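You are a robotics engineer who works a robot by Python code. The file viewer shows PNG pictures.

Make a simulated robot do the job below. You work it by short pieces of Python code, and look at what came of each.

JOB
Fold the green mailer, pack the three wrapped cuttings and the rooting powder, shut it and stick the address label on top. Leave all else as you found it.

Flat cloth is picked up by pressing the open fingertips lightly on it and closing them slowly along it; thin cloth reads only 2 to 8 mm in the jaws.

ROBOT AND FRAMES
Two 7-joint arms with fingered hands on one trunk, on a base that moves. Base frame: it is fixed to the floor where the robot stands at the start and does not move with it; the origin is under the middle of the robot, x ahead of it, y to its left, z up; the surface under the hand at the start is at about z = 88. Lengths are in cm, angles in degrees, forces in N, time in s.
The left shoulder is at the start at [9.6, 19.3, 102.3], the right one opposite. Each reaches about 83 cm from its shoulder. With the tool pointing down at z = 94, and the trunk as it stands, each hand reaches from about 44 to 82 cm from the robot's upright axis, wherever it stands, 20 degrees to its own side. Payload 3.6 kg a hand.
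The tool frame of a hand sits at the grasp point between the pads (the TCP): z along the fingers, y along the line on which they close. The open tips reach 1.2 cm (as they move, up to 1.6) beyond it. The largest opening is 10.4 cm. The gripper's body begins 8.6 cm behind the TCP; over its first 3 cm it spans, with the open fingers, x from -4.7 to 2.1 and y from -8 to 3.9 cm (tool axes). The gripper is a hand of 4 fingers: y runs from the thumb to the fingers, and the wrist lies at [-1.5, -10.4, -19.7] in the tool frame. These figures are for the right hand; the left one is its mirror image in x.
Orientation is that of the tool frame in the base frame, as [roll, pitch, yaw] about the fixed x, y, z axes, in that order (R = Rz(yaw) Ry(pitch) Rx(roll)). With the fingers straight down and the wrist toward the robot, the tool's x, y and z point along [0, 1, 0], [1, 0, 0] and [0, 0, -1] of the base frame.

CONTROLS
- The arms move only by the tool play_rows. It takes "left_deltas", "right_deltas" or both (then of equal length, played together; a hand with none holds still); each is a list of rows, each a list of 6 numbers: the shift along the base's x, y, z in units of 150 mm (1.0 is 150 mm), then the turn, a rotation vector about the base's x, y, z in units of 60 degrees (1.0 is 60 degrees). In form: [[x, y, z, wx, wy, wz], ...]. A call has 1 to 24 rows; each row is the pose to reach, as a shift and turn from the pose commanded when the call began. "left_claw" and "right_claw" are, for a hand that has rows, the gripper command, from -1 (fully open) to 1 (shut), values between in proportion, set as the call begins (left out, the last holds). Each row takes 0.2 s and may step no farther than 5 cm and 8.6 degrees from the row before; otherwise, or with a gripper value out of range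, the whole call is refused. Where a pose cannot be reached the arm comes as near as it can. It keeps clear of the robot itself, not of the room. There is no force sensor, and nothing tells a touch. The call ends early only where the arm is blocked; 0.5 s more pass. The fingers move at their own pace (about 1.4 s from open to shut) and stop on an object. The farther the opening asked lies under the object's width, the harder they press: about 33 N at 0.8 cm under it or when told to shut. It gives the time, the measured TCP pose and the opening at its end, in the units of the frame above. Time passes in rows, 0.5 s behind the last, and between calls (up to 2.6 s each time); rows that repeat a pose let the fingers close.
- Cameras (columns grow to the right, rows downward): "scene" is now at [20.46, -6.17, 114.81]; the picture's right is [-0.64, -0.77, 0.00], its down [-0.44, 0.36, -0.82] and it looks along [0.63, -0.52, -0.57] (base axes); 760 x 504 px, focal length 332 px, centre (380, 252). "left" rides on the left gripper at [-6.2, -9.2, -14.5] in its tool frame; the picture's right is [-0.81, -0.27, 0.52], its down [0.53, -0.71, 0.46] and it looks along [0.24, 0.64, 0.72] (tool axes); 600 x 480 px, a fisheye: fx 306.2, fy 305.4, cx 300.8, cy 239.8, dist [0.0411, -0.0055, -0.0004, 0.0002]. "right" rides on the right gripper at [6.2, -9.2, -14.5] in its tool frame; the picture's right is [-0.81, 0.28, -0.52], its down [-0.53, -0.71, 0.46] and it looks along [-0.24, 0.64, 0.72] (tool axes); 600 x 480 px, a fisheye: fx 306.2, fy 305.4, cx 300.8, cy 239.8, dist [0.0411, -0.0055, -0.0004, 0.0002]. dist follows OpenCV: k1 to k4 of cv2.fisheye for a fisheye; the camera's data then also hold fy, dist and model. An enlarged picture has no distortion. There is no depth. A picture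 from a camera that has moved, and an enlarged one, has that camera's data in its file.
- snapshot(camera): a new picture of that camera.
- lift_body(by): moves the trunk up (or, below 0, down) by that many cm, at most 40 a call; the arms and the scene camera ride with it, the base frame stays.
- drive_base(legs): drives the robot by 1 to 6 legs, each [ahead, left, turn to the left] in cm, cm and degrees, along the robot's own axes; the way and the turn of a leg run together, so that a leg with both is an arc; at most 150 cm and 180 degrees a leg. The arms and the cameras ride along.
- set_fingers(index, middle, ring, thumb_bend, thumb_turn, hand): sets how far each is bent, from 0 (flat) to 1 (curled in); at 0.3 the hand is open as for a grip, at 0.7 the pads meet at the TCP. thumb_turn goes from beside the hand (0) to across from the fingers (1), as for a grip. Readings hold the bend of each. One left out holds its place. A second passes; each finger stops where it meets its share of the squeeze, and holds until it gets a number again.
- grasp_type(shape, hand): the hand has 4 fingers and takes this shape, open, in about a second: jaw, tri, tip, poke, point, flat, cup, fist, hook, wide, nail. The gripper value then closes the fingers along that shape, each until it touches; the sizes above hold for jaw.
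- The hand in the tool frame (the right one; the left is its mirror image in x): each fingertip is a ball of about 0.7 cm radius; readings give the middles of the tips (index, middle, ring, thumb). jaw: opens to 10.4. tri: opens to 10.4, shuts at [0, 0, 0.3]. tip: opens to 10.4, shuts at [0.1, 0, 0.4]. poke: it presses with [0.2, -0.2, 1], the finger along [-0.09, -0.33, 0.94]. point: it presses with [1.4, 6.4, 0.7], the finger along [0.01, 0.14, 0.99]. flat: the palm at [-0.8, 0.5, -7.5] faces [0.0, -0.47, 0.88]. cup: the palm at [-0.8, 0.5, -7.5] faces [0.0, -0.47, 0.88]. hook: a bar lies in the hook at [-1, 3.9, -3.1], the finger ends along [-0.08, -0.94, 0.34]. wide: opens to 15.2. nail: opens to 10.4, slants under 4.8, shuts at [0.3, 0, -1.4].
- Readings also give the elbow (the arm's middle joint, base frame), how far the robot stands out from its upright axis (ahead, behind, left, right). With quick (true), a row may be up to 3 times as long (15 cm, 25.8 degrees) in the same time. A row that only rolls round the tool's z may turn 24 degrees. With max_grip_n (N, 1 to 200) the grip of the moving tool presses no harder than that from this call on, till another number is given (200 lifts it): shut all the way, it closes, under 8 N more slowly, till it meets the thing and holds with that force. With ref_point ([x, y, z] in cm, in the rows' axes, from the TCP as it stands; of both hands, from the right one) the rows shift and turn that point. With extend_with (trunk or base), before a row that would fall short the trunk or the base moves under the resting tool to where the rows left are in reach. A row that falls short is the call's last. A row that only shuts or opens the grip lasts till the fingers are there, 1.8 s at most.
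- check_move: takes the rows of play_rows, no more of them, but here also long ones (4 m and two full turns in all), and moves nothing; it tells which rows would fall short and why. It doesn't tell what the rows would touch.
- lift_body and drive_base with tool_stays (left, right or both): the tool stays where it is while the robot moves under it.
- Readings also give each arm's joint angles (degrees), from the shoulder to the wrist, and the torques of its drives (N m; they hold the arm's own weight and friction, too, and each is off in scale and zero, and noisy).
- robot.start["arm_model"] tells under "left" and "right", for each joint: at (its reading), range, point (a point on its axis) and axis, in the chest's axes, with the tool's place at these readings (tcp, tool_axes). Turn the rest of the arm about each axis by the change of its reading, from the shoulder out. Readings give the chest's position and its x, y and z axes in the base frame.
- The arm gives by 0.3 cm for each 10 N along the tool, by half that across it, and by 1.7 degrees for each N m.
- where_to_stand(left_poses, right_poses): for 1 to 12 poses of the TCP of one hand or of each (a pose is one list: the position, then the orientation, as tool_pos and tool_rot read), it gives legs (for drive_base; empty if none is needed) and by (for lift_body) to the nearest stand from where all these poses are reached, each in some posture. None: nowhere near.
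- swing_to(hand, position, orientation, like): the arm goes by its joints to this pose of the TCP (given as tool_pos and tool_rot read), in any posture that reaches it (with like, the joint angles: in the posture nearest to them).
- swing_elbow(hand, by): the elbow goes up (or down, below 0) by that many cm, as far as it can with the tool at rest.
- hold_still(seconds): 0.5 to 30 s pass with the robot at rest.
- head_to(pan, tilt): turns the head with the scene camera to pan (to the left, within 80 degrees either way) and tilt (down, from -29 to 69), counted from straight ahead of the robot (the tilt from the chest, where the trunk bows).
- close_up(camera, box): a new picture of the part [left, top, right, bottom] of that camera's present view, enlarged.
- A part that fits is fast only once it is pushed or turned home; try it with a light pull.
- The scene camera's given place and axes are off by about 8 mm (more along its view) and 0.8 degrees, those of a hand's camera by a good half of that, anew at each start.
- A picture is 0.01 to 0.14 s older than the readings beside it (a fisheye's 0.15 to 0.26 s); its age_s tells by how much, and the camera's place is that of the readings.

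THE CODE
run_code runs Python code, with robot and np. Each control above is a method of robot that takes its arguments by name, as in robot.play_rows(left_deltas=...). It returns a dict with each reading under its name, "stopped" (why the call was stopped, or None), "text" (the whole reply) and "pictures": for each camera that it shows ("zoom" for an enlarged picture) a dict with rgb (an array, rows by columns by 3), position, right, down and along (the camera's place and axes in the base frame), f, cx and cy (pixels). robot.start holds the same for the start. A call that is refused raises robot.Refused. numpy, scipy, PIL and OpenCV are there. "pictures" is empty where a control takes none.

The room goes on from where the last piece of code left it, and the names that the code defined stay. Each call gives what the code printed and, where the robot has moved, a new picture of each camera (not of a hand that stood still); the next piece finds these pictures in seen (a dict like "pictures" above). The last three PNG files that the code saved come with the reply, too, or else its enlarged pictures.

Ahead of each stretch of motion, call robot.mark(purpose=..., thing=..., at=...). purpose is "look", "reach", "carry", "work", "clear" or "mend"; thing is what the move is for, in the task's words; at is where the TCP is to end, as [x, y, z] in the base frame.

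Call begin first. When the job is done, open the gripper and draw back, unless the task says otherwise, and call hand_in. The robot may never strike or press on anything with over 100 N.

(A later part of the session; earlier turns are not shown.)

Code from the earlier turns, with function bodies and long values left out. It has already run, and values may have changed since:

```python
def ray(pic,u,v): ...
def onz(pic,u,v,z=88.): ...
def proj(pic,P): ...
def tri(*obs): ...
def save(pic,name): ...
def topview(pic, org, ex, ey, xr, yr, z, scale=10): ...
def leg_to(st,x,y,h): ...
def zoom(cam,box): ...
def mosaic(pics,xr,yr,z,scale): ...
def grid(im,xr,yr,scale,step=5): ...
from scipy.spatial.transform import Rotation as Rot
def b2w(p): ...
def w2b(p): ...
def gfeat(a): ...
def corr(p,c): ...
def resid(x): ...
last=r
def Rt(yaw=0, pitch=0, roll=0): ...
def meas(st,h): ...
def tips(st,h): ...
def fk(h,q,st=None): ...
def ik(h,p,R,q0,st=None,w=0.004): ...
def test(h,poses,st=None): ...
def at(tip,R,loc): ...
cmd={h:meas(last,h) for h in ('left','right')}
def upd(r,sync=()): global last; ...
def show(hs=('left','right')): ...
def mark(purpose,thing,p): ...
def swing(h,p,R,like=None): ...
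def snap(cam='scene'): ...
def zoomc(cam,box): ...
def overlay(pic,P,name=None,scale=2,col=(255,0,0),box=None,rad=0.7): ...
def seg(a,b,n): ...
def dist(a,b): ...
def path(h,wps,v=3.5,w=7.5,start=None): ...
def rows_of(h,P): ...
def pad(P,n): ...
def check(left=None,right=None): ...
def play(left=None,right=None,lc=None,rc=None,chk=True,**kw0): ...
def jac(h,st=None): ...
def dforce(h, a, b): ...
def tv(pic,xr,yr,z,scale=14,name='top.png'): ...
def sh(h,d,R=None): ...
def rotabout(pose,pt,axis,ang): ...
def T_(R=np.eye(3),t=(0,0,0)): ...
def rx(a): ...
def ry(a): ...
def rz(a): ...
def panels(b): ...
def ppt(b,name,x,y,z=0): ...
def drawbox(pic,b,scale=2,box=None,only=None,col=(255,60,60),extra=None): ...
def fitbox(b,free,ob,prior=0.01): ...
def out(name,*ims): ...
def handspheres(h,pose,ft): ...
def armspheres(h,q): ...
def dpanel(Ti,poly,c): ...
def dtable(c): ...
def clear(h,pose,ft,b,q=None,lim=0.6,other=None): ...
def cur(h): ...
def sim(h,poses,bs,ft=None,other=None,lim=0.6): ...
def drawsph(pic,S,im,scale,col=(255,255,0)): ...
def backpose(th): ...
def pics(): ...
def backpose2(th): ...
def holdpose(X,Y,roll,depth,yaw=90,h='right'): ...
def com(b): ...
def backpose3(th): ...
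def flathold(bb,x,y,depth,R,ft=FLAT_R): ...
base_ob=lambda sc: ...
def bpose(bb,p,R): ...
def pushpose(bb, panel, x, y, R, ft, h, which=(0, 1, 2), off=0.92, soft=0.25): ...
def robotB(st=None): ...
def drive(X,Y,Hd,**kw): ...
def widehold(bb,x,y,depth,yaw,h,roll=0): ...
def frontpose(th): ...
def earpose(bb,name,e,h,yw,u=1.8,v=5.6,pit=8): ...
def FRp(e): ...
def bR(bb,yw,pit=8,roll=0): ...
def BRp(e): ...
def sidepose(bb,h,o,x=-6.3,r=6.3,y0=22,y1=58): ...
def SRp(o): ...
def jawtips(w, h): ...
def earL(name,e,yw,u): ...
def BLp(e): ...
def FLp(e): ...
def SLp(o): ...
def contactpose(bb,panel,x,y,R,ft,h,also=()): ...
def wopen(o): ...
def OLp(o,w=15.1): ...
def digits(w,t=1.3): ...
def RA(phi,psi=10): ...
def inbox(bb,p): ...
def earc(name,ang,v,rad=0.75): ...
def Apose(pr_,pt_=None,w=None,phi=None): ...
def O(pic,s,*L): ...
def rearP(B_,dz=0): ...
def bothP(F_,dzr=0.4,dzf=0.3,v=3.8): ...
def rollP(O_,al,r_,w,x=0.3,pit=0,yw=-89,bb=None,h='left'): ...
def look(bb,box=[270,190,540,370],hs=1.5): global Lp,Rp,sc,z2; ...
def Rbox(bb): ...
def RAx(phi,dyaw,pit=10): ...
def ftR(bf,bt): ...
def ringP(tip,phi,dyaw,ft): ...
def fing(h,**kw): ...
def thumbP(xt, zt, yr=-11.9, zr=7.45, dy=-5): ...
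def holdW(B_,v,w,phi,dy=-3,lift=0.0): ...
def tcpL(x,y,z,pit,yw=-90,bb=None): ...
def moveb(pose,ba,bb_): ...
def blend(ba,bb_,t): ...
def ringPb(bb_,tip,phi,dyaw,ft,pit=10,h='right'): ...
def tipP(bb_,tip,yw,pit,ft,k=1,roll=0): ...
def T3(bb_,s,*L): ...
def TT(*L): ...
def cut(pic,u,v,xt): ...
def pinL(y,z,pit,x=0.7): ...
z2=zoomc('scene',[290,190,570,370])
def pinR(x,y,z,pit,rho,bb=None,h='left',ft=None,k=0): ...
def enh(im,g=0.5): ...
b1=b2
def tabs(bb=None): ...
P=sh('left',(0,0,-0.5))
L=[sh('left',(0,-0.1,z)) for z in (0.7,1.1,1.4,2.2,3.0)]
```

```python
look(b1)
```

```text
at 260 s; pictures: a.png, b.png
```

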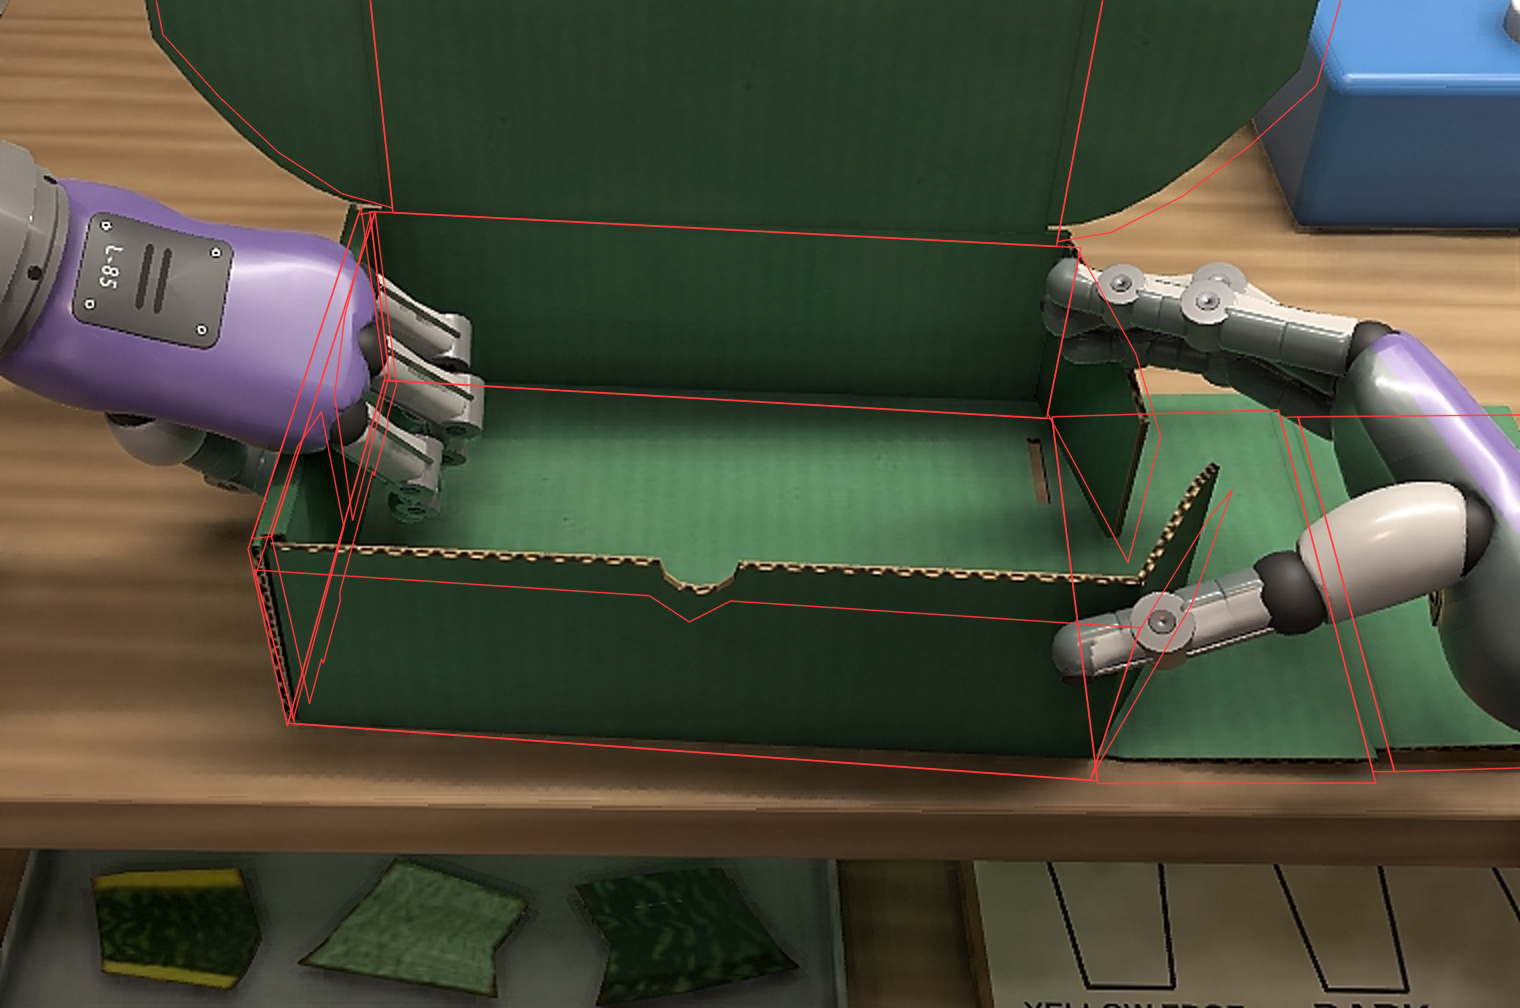

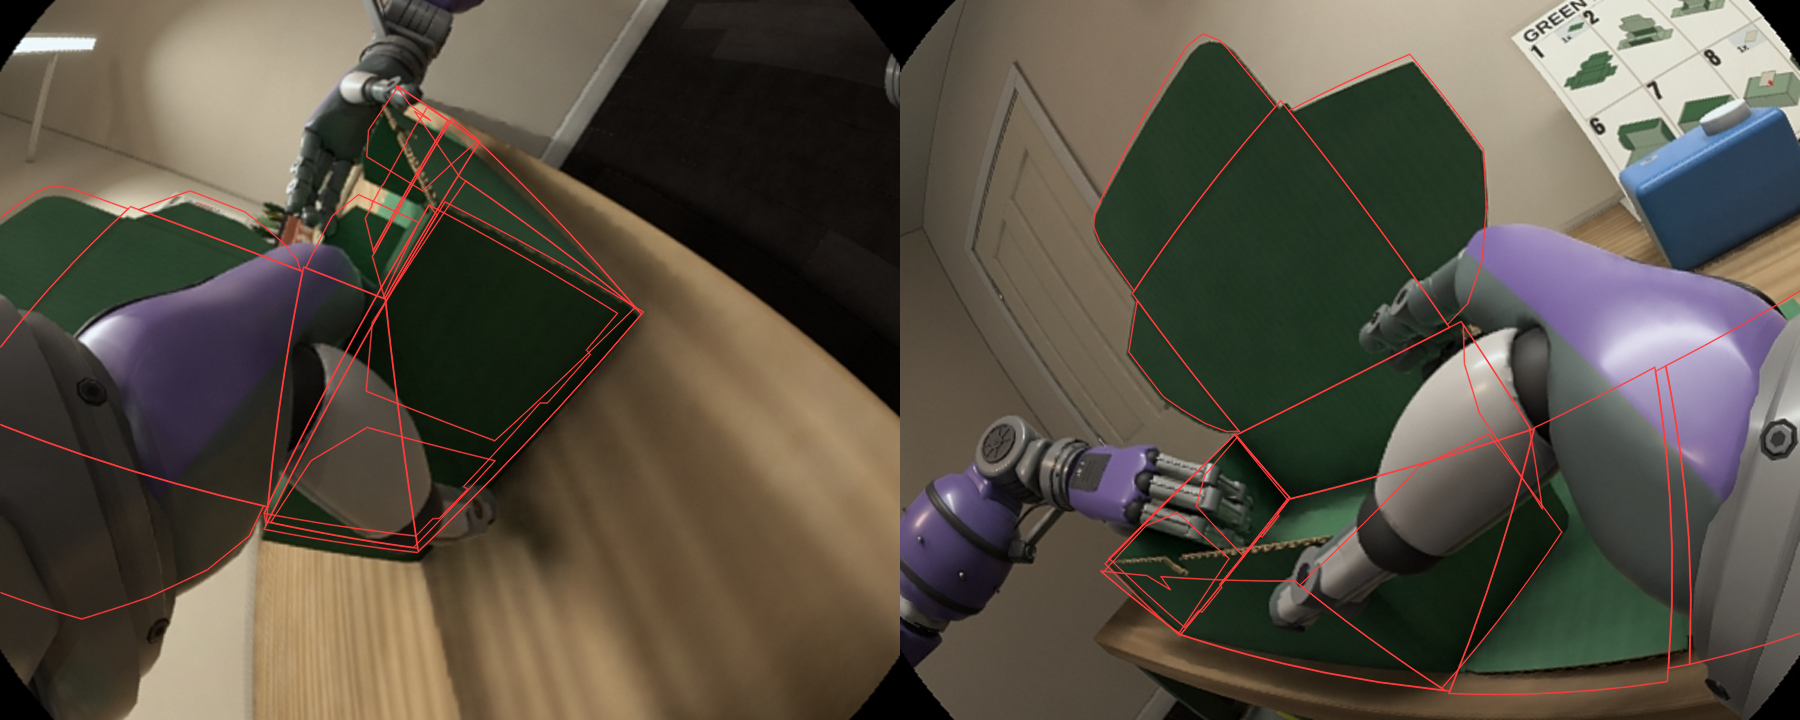

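```python
ob=O(z2,2,('base',-7.9,12.2,298,716),('base',-7.9,-12.2,1112,755),('base',7.9,-12.0,1040,402),('F',-7.8,12,274,546),('F',-7.8,-12,1143,581),('B',7.8,12,358,208),('B',7.8,-12,1070,232),('FR',-6.05,-7.4,1215,466),('BR',6.05,-7.4,1146,418),('BR',0.3,-7.4,1114,537),('OL',-8,7.85,257,543))
b1=fitbox(b1,['x','y','yaw','F','B','FR','BR','OL'],ob)
b1['SL']=86; b1['IL']=94; b1['OL']=90
for h in ('left','right'): print(h,np.round([inbox(b1,p) for p in tips(last,h)],2).tolist())
print(inbox(b1,cmd['right'][0])); print(np.round(Rbox(b1).T@cmd['right'][1],2))
def RR(pit,rho,bb=None,yw=90):
    bb=b1 if bb is None else bb
    return rz(bb['yaw'])@Rot.from_euler('y',-rho,degrees=True).as_matrix()@Rt(yw,pit,0)
for pit,rho in ((0,0),(10,0),(10,15),(20,15),(10,25)):
    print(pit,rho,dist((np.zeros(3),cmd['right'][1]),(np.zeros(3),RR(pit,rho))))
def earpt(bb,n,x,v): return inbox(bb,ppt(bb,n,x,-v,0))
for a in (60,75,90,93):
    bb=dict(b1,FR=a,BR=a); print(a,earpt(bb,'FR',-5,7.4),earpt(bb,'BR',5,7.4))
```

```text
{'x': 52.15, 'y': 16.77, 'yaw': -2.39, 'F': 89.61, 'B': 90.54, 'FR': 61.97, 'BR': 76.73, 'OL': 88.41} res [0.5 1.5 0.5 0.3 0.2 1.2 0.4 0.7 0.2 0.9 0.3]
left [[-0.41, 9.82, 1.93], [1.14, 9.78, 2.8], [2.51, 9.7, 3.75], [0.52, 14.14, 1.67]]
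right [[1.6, -10.61, 10.46], [2.09, -10.88, 8.93], [2.51, -11.59, 7.47], [-9.49, -10.17, 6.62]]
[ -3.97 -10.71   8.15]
[[-0.27  0.96  0.11]
 [ 0.2  -0.06  0.98]
 [ 0.94  0.29 -0.17]]
0 0 (np.float64(0.0), np.float64(107.8817085360823))
10 0 (np.float64(0.0), np.float64(101.4189511841072))
10 15 (np.float64(0.0), np.float64(109.59323897589246))
20 15 (np.float64(0.0), np.float64(104.68473586608233))
10 25 (np.float64(0.0), np.float64(115.57168878471812))
60 [ -1.53 -15.7    5.04] [  1.44 -15.7    4.94]
75 [ -0.79 -13.92   5.05] [  0.71 -13.92   4.93]
90 [ -0.53 -12.     5.05] [  0.45 -12.     4.93]
93 [ -0.54 -11.61   5.05] [  0.46 -11.61   4.93]
at 260 s; pictures: none, as the robot has not moved
```

```python
fts=np.array(jawtips(0,'right'))
def tipR(x,y,z,pit,rho=0,ft=None,k=0,bb=None):
    bb=b1 if bb is None else bb; ft=fts if ft is None else np.array(ft)
    R=RR(pit,rho,bb); return (ppt(bb,'base',x,y,z)-R@ft[k],R)
c=cmd['right']; Rb=Rbox(b1)
A1=(c[0]+Rb@np.array([-0.3,-1.0,2.2]),c[1]); 
Ppre=tipR(-2.05,-19.5,6.0,5)
Pmid=(ppt(b1,'base',-3.5,-17.5,12.0),seg(c,Ppre,2)[0][1])
A2=(c[0]+Rb@np.array([-0.3,-2.8,4.0]),seg(c,Ppre,14)[0][1])
R1=[A1,A2]
R2=path('right',[Pmid,Ppre],start=A2,w=8.2)
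ftn=np.array(last['right_fingertips'])
fl=[ftn,ftn]+[np.array(jawtips(max(0,10.3-2.0*i),'right')) for i in range(len(R2))]
sim('right',R1+R2,[b1]*(len(R2)+2),ft=fl)
for y in (-17.5,-16,-15,-14.3,-13.8):
    P=tipR(-2.05,y,4.0,5); bb=dict(b1,FR=90,BR=90,OR=30); print(y,clear('right',P,fts,bb,lim=1.0))
```

```text
0 [47.4  5.2 98.6] e0.0 [ 34  36 -13  94 123 -31 -12] []
1 [ 47.3   3.4 100.4] e0.0 [ 36  35  -7  92 116 -43 -10] []
2 [ 47.4   2.8 100.3] e0.0 [ 40  33  -4  88 112 -53 -14] []
3 [ 47.5   2.1 100.3] e0.0 [ 44  32  -2  84 109 -61 -18] []
4 [ 47.6   1.4 100.3] e0.0 [ 48  32  -2  81 107 -68 -22] []
5 [ 47.7   0.8 100.3] e0.0 [ 52  33  -4  77 107 -73 -27] []
6 [ 47.8   0.1 100.2] e0.0 [ 57  35  -7  74 107 -77 -33] []
7 [ 47.9  -0.6 100.2] e0.0 [ 61  37 -12  70 108 -80 -38] []
8 [48.2 -1.  99.4] e0.0 [ 66  38 -19  67 108 -82 -44] []
9 [48.5 -1.4 98.6] e0.0 [ 70  39 -25  64 109 -83 -51] []
10 [48.8 -1.8 97.8] e0.0 [ 75  40 -32  62 109 -84 -56] []
11 [49.  -2.2 97. ] e0.0 [ 79  41 -39  60 109 -84 -62] []
12 [49.3 -2.6 96.2] e0.0 [ 82  41 -45  59 109 -84 -67] []
13 [49.6 -3.  95.3] e0.0 [ 86  42 -51  59 108 -84 -72] []
14 [49.9 -3.4 94.5] e0.0 [ 88  42 -57  60 107 -83 -76] []
-17.5 ['OR:th_100 -0.7in', 'SR:th_100 -0.7in', 'IR:th_100 -0.1in']
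-16 ['FR:f0_50 0.4out', 'BR:f2_50 0.4out', 'OR:th_100 0.1in', 'SR:th_100 0.8in', 'IR:th_75 0.8in']
-15 ['FR:f0_50 -0.5out', 'BR:f2_50 -0.1out', 'OR:th_100 0.6in']
-14.3 ['FR:f0_50 -0.6in', 'BR:f2_75 -0.6out', 'OR:th_100 0.9in']
-13.8 ['FR:f0_75 -0.9out', 'BR:f2_75 -0.9out']
at 260 s; pictures: none, as the robot has not moved
```

```python
PLa=sh('left',(0,-0.05,-1.45))
Ppre=tipR(-2.05,-18.6,4.6,8)
R2=path('right',[Pmid,Ppre],start=A2,w=8.3)
mark('reach','right ears of the mailer',Ppre[0])
play(left=[PLa,PLa],right=R1,lc=1-2*0.5/15.2)
play(right=R2,rc=1)
show()
look(b1,box=[300,190,570,370])
```

```text
left tcp [52.93 28.75 89.6 ] dev [0.02 0.1  0.75] rot dev [0.02 0.4  0.17] w 0.86 bend [0.7, 0.7, 0.69, 0.66, 1.0]
   tips [[52.4, 27.9, 89.2], [53.9, 27.8, 90.1], [55.4, 27.8, 90.9], [53.2, 29.8, 89.3]]
   q [69.4, 25.3, -34.3, 69.1, 84.6, -69.8, -90.5] tau [9.12, 1.68, 0.19, 1.58, -0.58, -0.49, -0.41] elbow [ 19.9   49.82 103.25]
right tcp [49.95 -2.61 93.24] dev [ 0.05 -0.09  0.14] rot dev [-0.01 -0.3  -0.01] w 1.51 bend [0.66, 0.66, 0.63, 0.62, 1.0]
   tips [[49.4, -1.4, 93.0], [51.1, -1.3, 93.1], [52.6, -1.1, 93.4], [49.8, -4.4, 92.7]]
   q [81.4, 38.2, -43.8, 58.4, 99.8, -86.0, -77.5] tau [16.43, 3.93, 6.2, 3.72, 0.75, 0.2, 0.07] elbow [ 21.98 -18.11 109.89]
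at 264 s; pictures: scene, right, left, a.png, b.png
```

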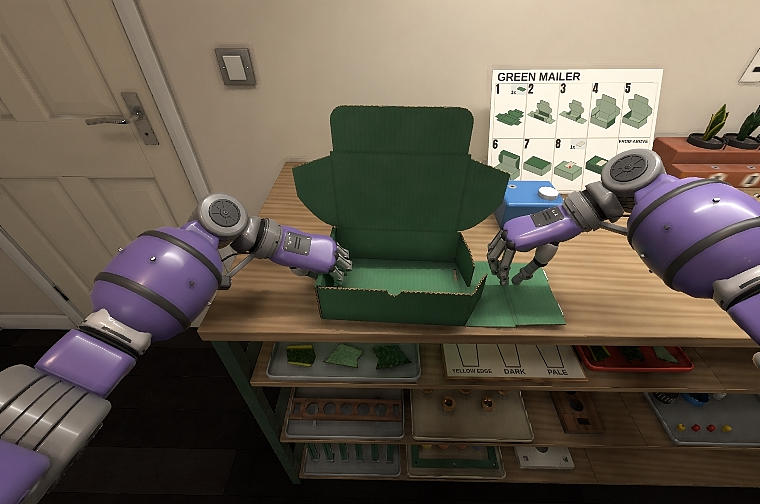

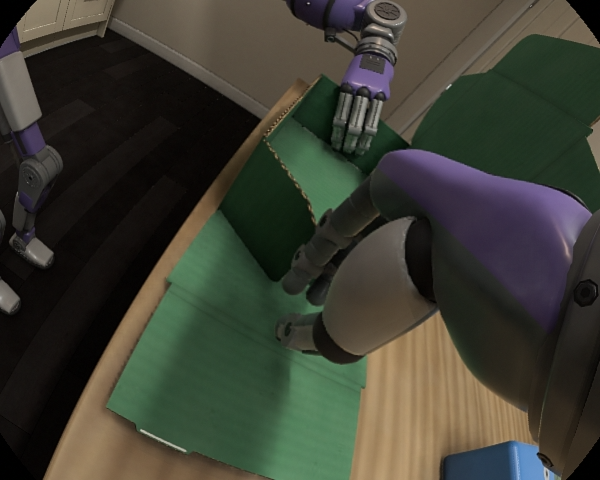

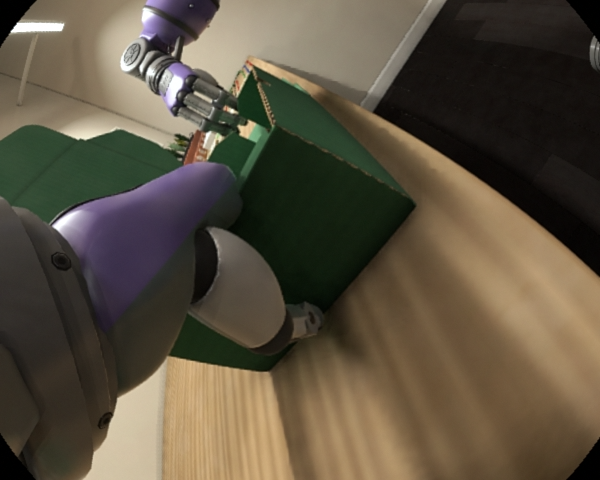

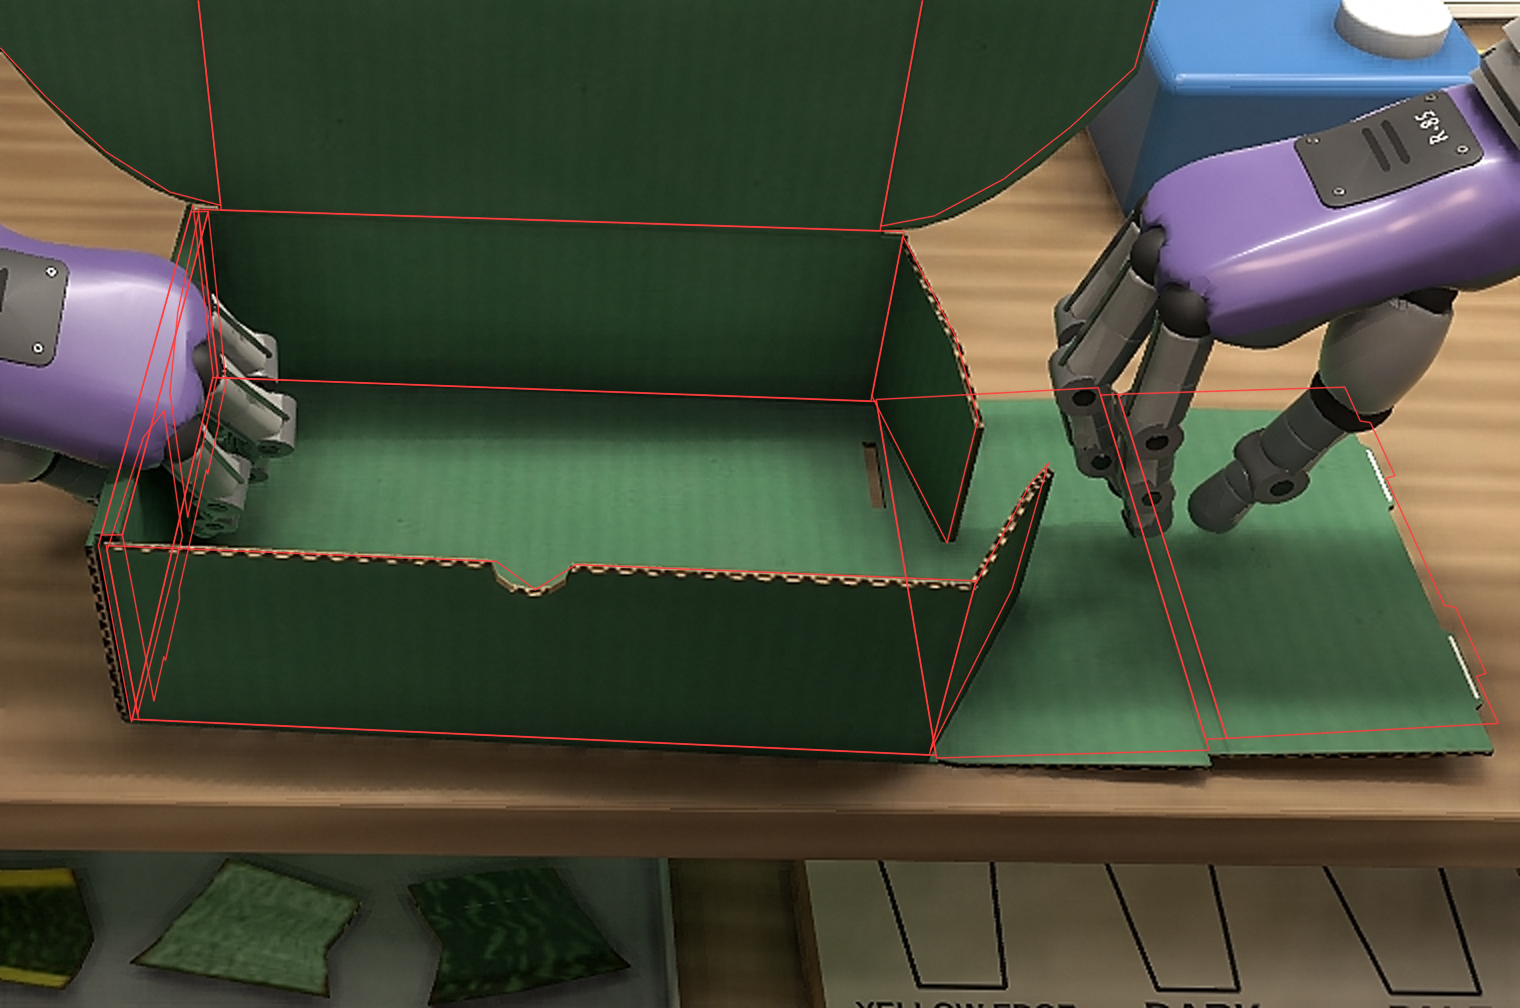

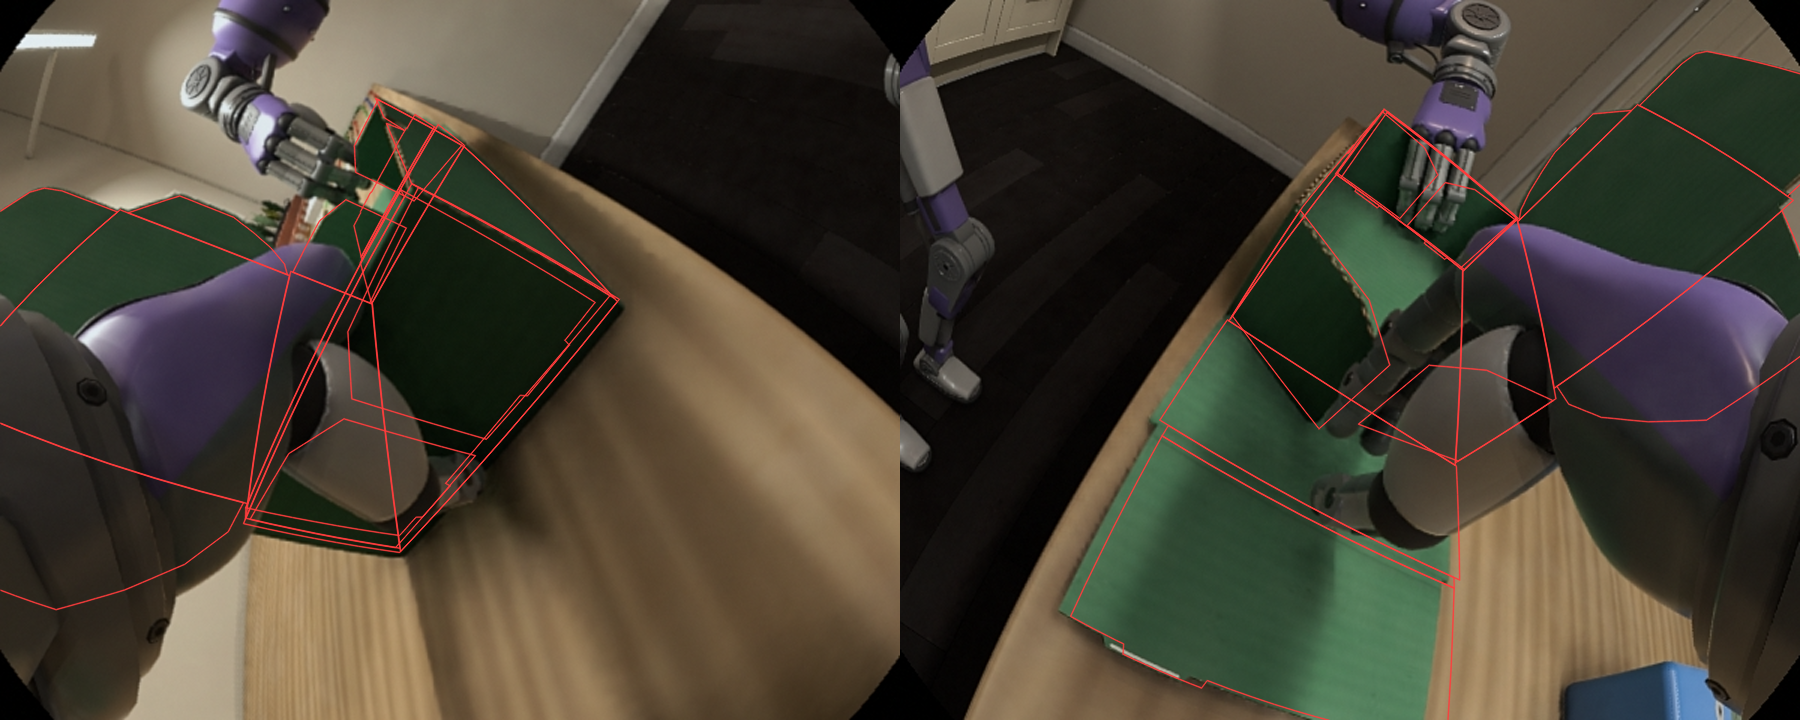

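```python
b1['x']-=0.12; b1['OR']=4
Pa=tipR(-2.05,-17.6,4.2,8); Pb=tipR(-2.0,-14.0,4.2,8)
mark('work','right ears of the mailer: fold them in',Pb[0])
play(right=[Pa]+seg(Pa,Pb,4))
show()
print(np.round([inbox(b1,p) for p in tips(last,'right')],2).tolist())
look(dict(b1,FR=93,BR=93,OR=30),box=[300,190,570,370])
```

```text
left tcp [52.93 28.75 89.58] dev [0.03 0.09 0.73] rot dev [0.12 0.49 0.11] w 0.96 bend [0.7, 0.7, 0.69, 0.66, 1.0]
   tips [[52.4, 27.9, 89.2], [53.8, 27.7, 89.9], [55.4, 27.7, 90.9], [53.2, 29.8, 89.3]]
   q [69.2, 25.2, -34.3, 68.7, 84.6, -69.8, -90.8] tau [9.12, 1.85, 0.22, 2.01, -0.66, -0.33, -0.38] elbow [ 19.99  49.86 103.5 ]
right tcp [50.    2.19 92.79] dev [-0.02  0.11  0.09] rot dev [ 0.19 -0.21 -0.21] w 0.03 bend [0.71, 0.72, 0.71, 0.76, 1.0]
   tips [[49.3, 2.4, 92.4], [51.2, 2.3, 92.6], [52.7, 2.4, 92.8], [50.2, 2.2, 92.8]]
   q [80.8, 35.4, -46.3, 62.2, 98.8, -81.5, -72.4] tau [15.93, 2.1, 5.67, 3.71, 0.82, 0.01, 0.06] elbow [ 22.55 -16.5  108.93]
[[-2.11, -14.48, 4.22], [-0.2, -14.53, 4.36], [1.25, -14.38, 4.54], [-1.21, -14.58, 4.55]]
at 266 s; pictures: scene, right, a.png, b.png
```

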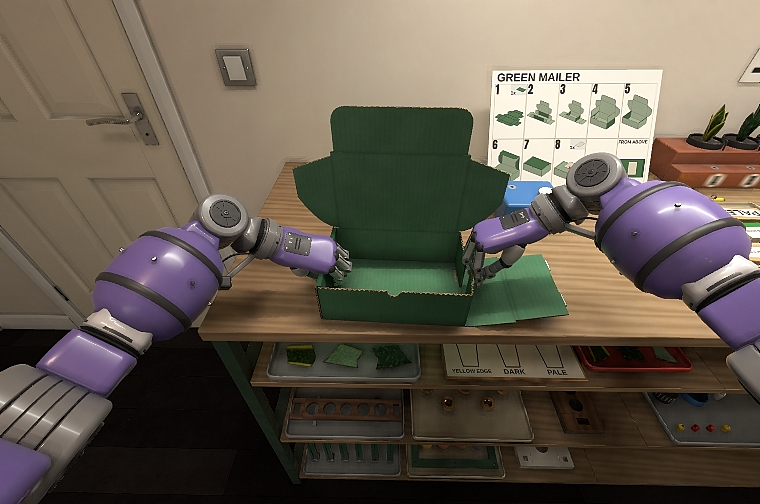

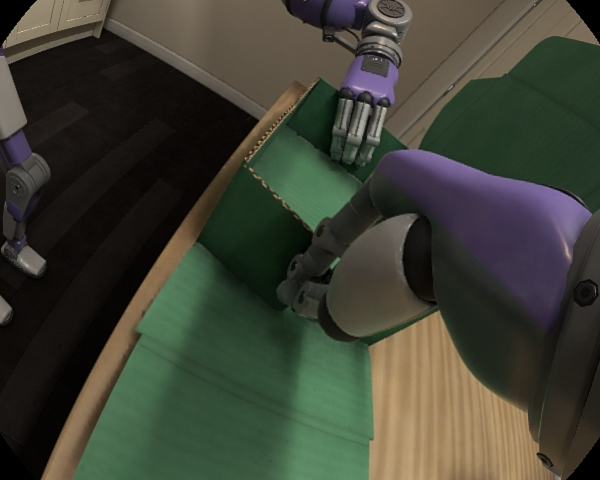

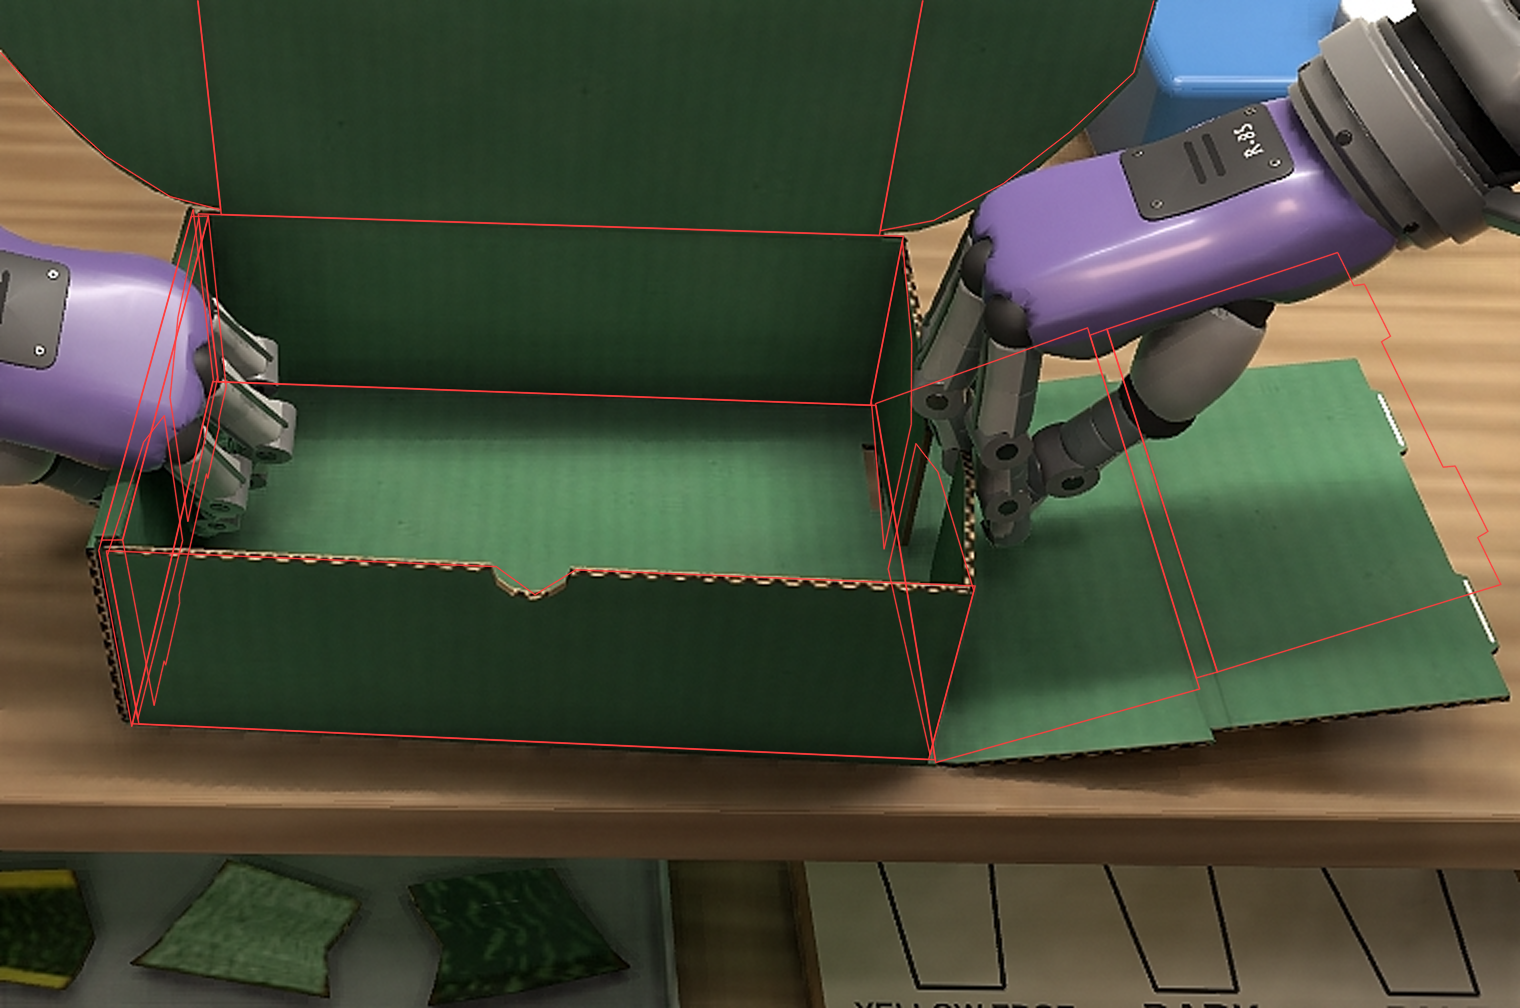

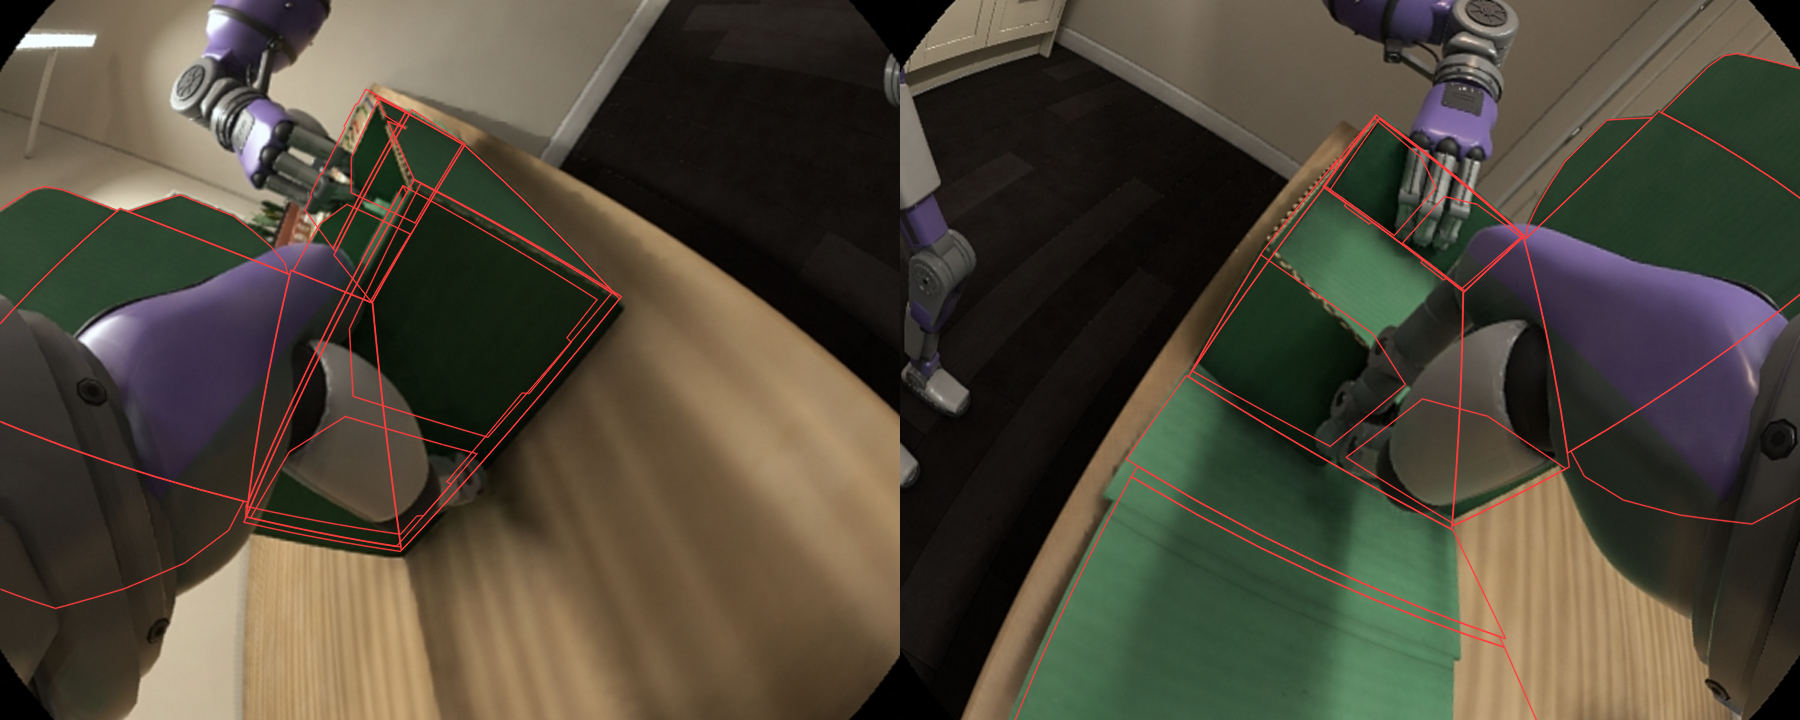

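```python
Pb=tipR(-2.1,-12.3,4.3,8)
mark('work','right ears of the mailer: fold them in',Pb[0])
play(right=seg(cmd['right'],Pb,2))
show(('right',))
print(np.round([inbox(b1,p) for p in tips(last,'right')],2).tolist())
look(dict(b1,FR=95,BR=99,OR=35),box=[300,190,570,370])
```

```text
right tcp [50.08  3.71 92.74] dev [ 0.09 -0.07 -0.06] rot dev [ 0.2  -0.11 -0.21] w 0.03 bend [0.71, 0.72, 0.71, 0.76, 1.0]
   tips [[49.4, 3.9, 92.4], [51.3, 3.7, 92.5], [52.8, 3.9, 92.7], [50.3, 3.8, 92.7]]
   q [80.9, 34.1, -46.7, 63.2, 97.9, -80.6, -70.5] tau [17.51, 2.06, 6.18, 4.02, 0.79, 0.29, 0.04] elbow [ 23.02 -15.86 109.05]
[[-2.1, -12.95, 4.17], [-0.2, -13.07, 4.27], [1.26, -12.85, 4.49], [-1.19, -13.06, 4.5]]
at 267 s; pictures: scene, right, a.png, b.png
```

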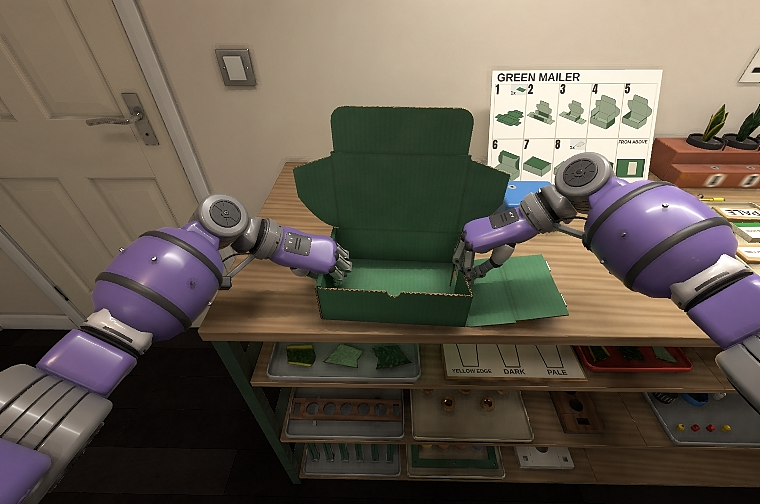

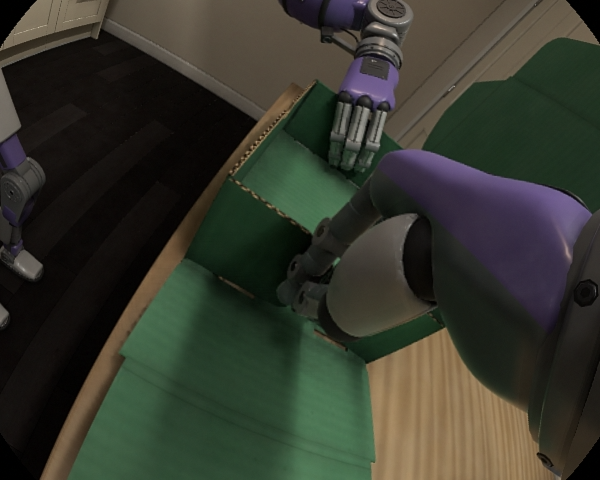

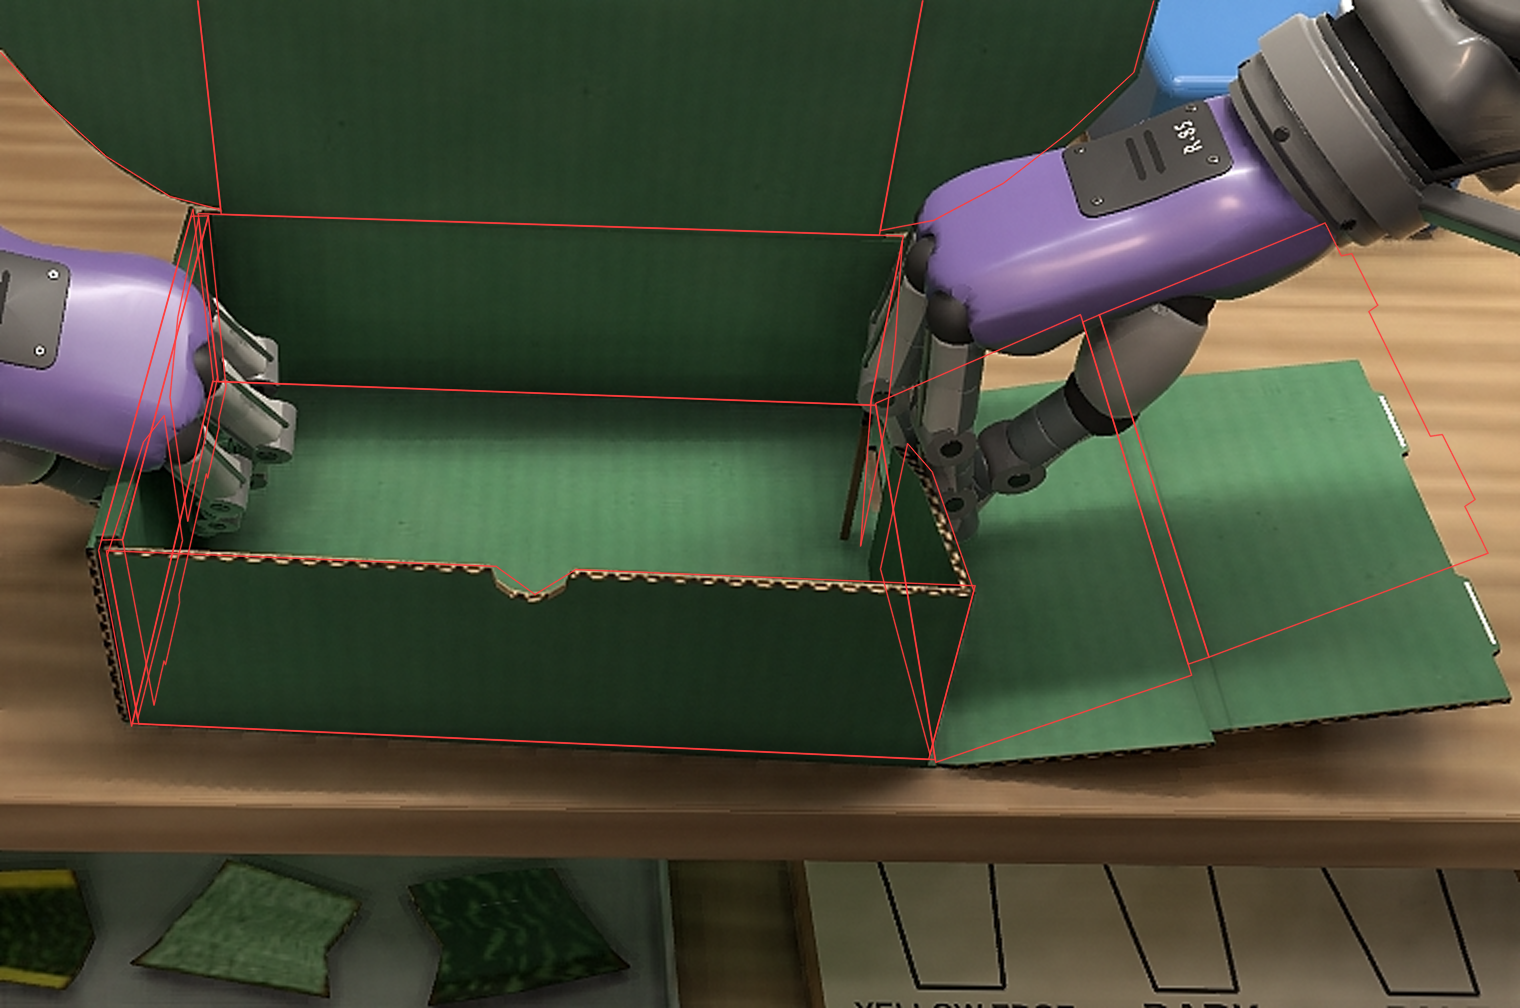

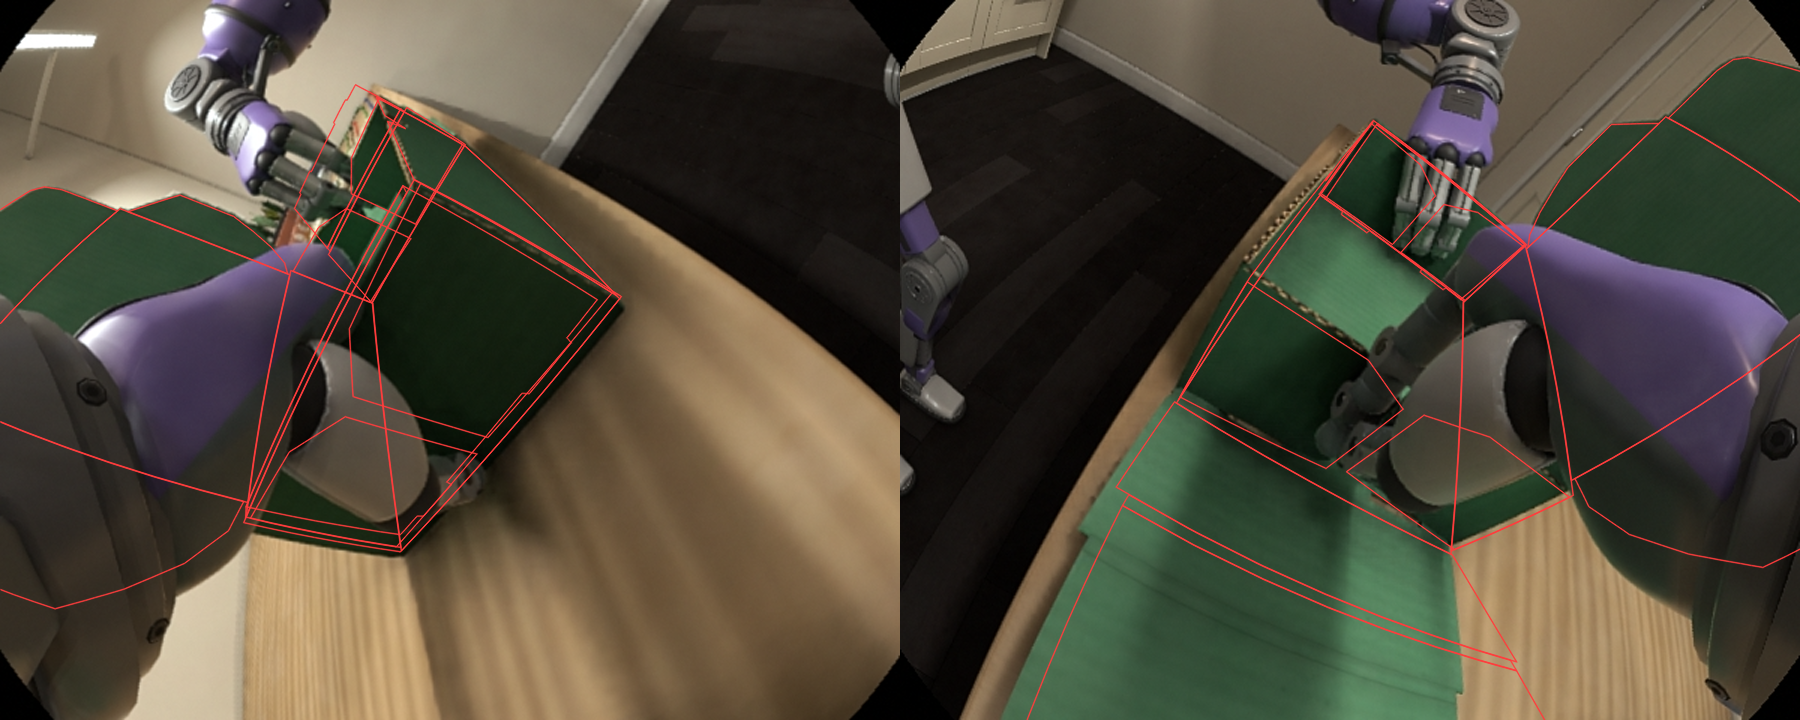

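```python
b1['OR']=13; b1['FR']=78; b1['BR']=78; b1['F']=89.5; b1['B']=90
def RL(pit,rho,bb=None,yw=-90):
    bb=b1 if bb is None else bb
    return rz(bb['yaw'])@Rot.from_euler('y',-rho,degrees=True).as_matrix()@Rt(yw,pit,0)
ftO=np.array(jawtips(10.4,'left')); ftH=ftO.copy(); ftH[:3]=np.array(jawtips(3.2,'left'))[:3]
def hookL(z,pit=20,rho=12,x=-0.35,y=-4.0):
    R=RL(pit,rho); return (ppt(b1,'base',x,y,z)-R@ftO[3],R)
P=hookL(0.8)
for f in (ftO,ftH): print(np.round([inbox(b1,P[0]+P[1]@t) for t in f],2).tolist())
print(clear('left',P,ftO,b1,lim=1.0)); print(clear('left',P,ftH,dict(b1,FR=100,BR=100,OR=70),lim=1.0))
c=cmd['left']
L2=path('left',[(c[0]+np.array([0,0,2.0]),c[1],2.0),(c[0]+np.array([-0.5,-0.5,9.5]),RL(12,20)),hookL(9.8,y=4),hookL(8.0,y=-3.6)],v=3.8)
sim('left',L2+[hookL(4),hookL(0.3)],[b1]*30,ft=ftO)
ftW=np.array(jawtips(15.2,'right'))
def wideR(x,y,z,pit=5,yw=90,rho=0,bb=None,k=1):
    bb=b1 if bb is None else bb
    R=RR(pit,rho,bb,yw); return (ppt(bb,'base',x,y,z)-R@ftW[k],R)
for yw in (90,80,70):
    P=wideR(0,-30,2.3,5,yw); q,e=ik('right',P[0],P[1],np.array(last['right_joint angles'],float)); print(yw,P[0],e,np.round(q),np.round([inbox(b1,P[0]+P[1]@t) for t in ftW],2).tolist())
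print([ (j['range']) for j in robot.start['arm_model']['right']['joints']] if 'joints' in robot.start['arm_model']['right'] else robot.start['arm_model']['right'])
```

```text
[[-1.71, -15.15, 4.57], [-0.03, -15.16, 4.9], [1.49, -15.03, 5.61], [-0.35, -4.0, 0.8]]
[[-1.44, -11.8, 3.3], [0.24, -11.81, 3.63], [1.76, -11.67, 4.35], [-0.35, -4.0, 0.8]]
['base:th_100 0.0in', 'FR:f0_50 0.2out', 'BR:f2_100 0.7out', 'TABLE:th_100 0.3']
['base:th_100 0.0in', 'FR:f0_100 0.0out', 'BR:f2_100 -0.2out', 'OR:f1_75 0.4in', 'TABLE:th_100 0.3']
0 [52.9 28.7 90.9] e0.0 [ 70  26 -36  71  86 -69 -89] ['OL:palm 0.1out', 'SL:f0_0 -0.1out', 'IL:f0_0 -0.1out', 'TABLE:th_100 0.9']
1 [52.7 28.4 94.6] e0.0 [ 74  28 -38  73  88 -72 -83] []
2 [52.4 28.2 98.4] e0.0 [ 79  29 -40  74  91 -74 -77] []
3 [52.1 24.9 98.8] e0.0 [ 81  27 -43  73  93 -73 -74] []
4 [51.8 21.7 99.3] e0.0 [ 82  24 -45  72  94 -71 -72] []
5 [51.5 18.5 99.8] e0.0 [ 84  21 -46  70  95 -70 -70] []
6 [ 51.2  15.3 100.2] e0.0 [ 85  17 -48  67  96 -69 -68] []
7 [51.1 12.8 99.6] e0.0 [ 85  14 -50  66  95 -67 -67] []
8 [51.  10.3 99. ] e0.0 [ 86  11 -52  64  94 -64 -67] []
9 [50.9  7.7 98.4] e0.0 [ 86   8 -54  62  94 -62 -67] []
10 [50.9  7.3 94.4] e0.0 [ 84   7 -55  58  95 -59 -72] []
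11 [50.9  7.3 90.7] e0.0 [ 82   6 -56  53  97 -57 -78] ['base:th_100 -0.5in', 'FR:f0_50 -0.3out', 'BR:f2_75 0.4out', 'TABLE:th_100 -0.2']
90 [ 49.33 -21.32  88.45] 1.9909199161582116 [  92.   36.  -38.   11.   86.  -96. -116.] [[-1.72, -30.0, 2.33], [-0.0, -30.0, 2.3], [1.63, -30.02, 2.53], [-1.17, -46.59, 0.96]]
80 [ 47.94 -20.94  88.45] 0.0034697166340160457 [  87.   43.  -49.   24.  103.  -90. -103.] [[-1.69, -29.7, 2.33], [-0.0, -30.0, 2.3], [1.6, -30.3, 2.53], [-4.03, -46.13, 0.96]]
70 [ 46.64 -20.33  88.45] 0.0002151121510633669 [ 72.  53. -40.  51. 105. -79. -84.] [[-1.62, -29.41, 2.33], [-0.0, -30.0, 2.3], [1.52, -30.58, 2.53], [-6.77, -45.19, 0.96]]
{'at': [-36.15, 80.05, 142.38, 122.26, 111.92, -115.17, 28.84], 'range': [[-66.0, 170.0], [-23.0, 147.0], [-147.0, 147.0], [2.0, 144.0], [-164.0, 164.0], [-115.0, 115.0], [-172.0, 172.0]], 'point': [[2.0, -12.46, 0.0], [2.0, -19.26, 0.0], [1.05, -28.48, -1.31], [-2.01, -50.3, -1.57], [-4.42, -48.87, 7.68], [-8.08, -40.32, 24.91], [-2.79, -40.32, 23.37]], 'axis': [[0.0, -1.0, 0.0], [-0.8075, 0.0, 0.5899], [-0.1019, -0.985, -0.1395], [-0.9531, 0.1368, -0.2698], [-0.1865, 0.4365, 0.8802], [0.1348, -0.876, 0.463], [0.9601, -0.0001, -0.2797]], 'slides': [False, False, False, False, False, False, False], 'tcp': [12.1, -38.82, 15.36], 'tool_axes': [[0.0001, 1.0, 0.0], [0.8012, -0.0001, 0.5984], [0.5984, 0.0, -0.8012]]}
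at 267 s; pictures: none, as the robot has not moved
```

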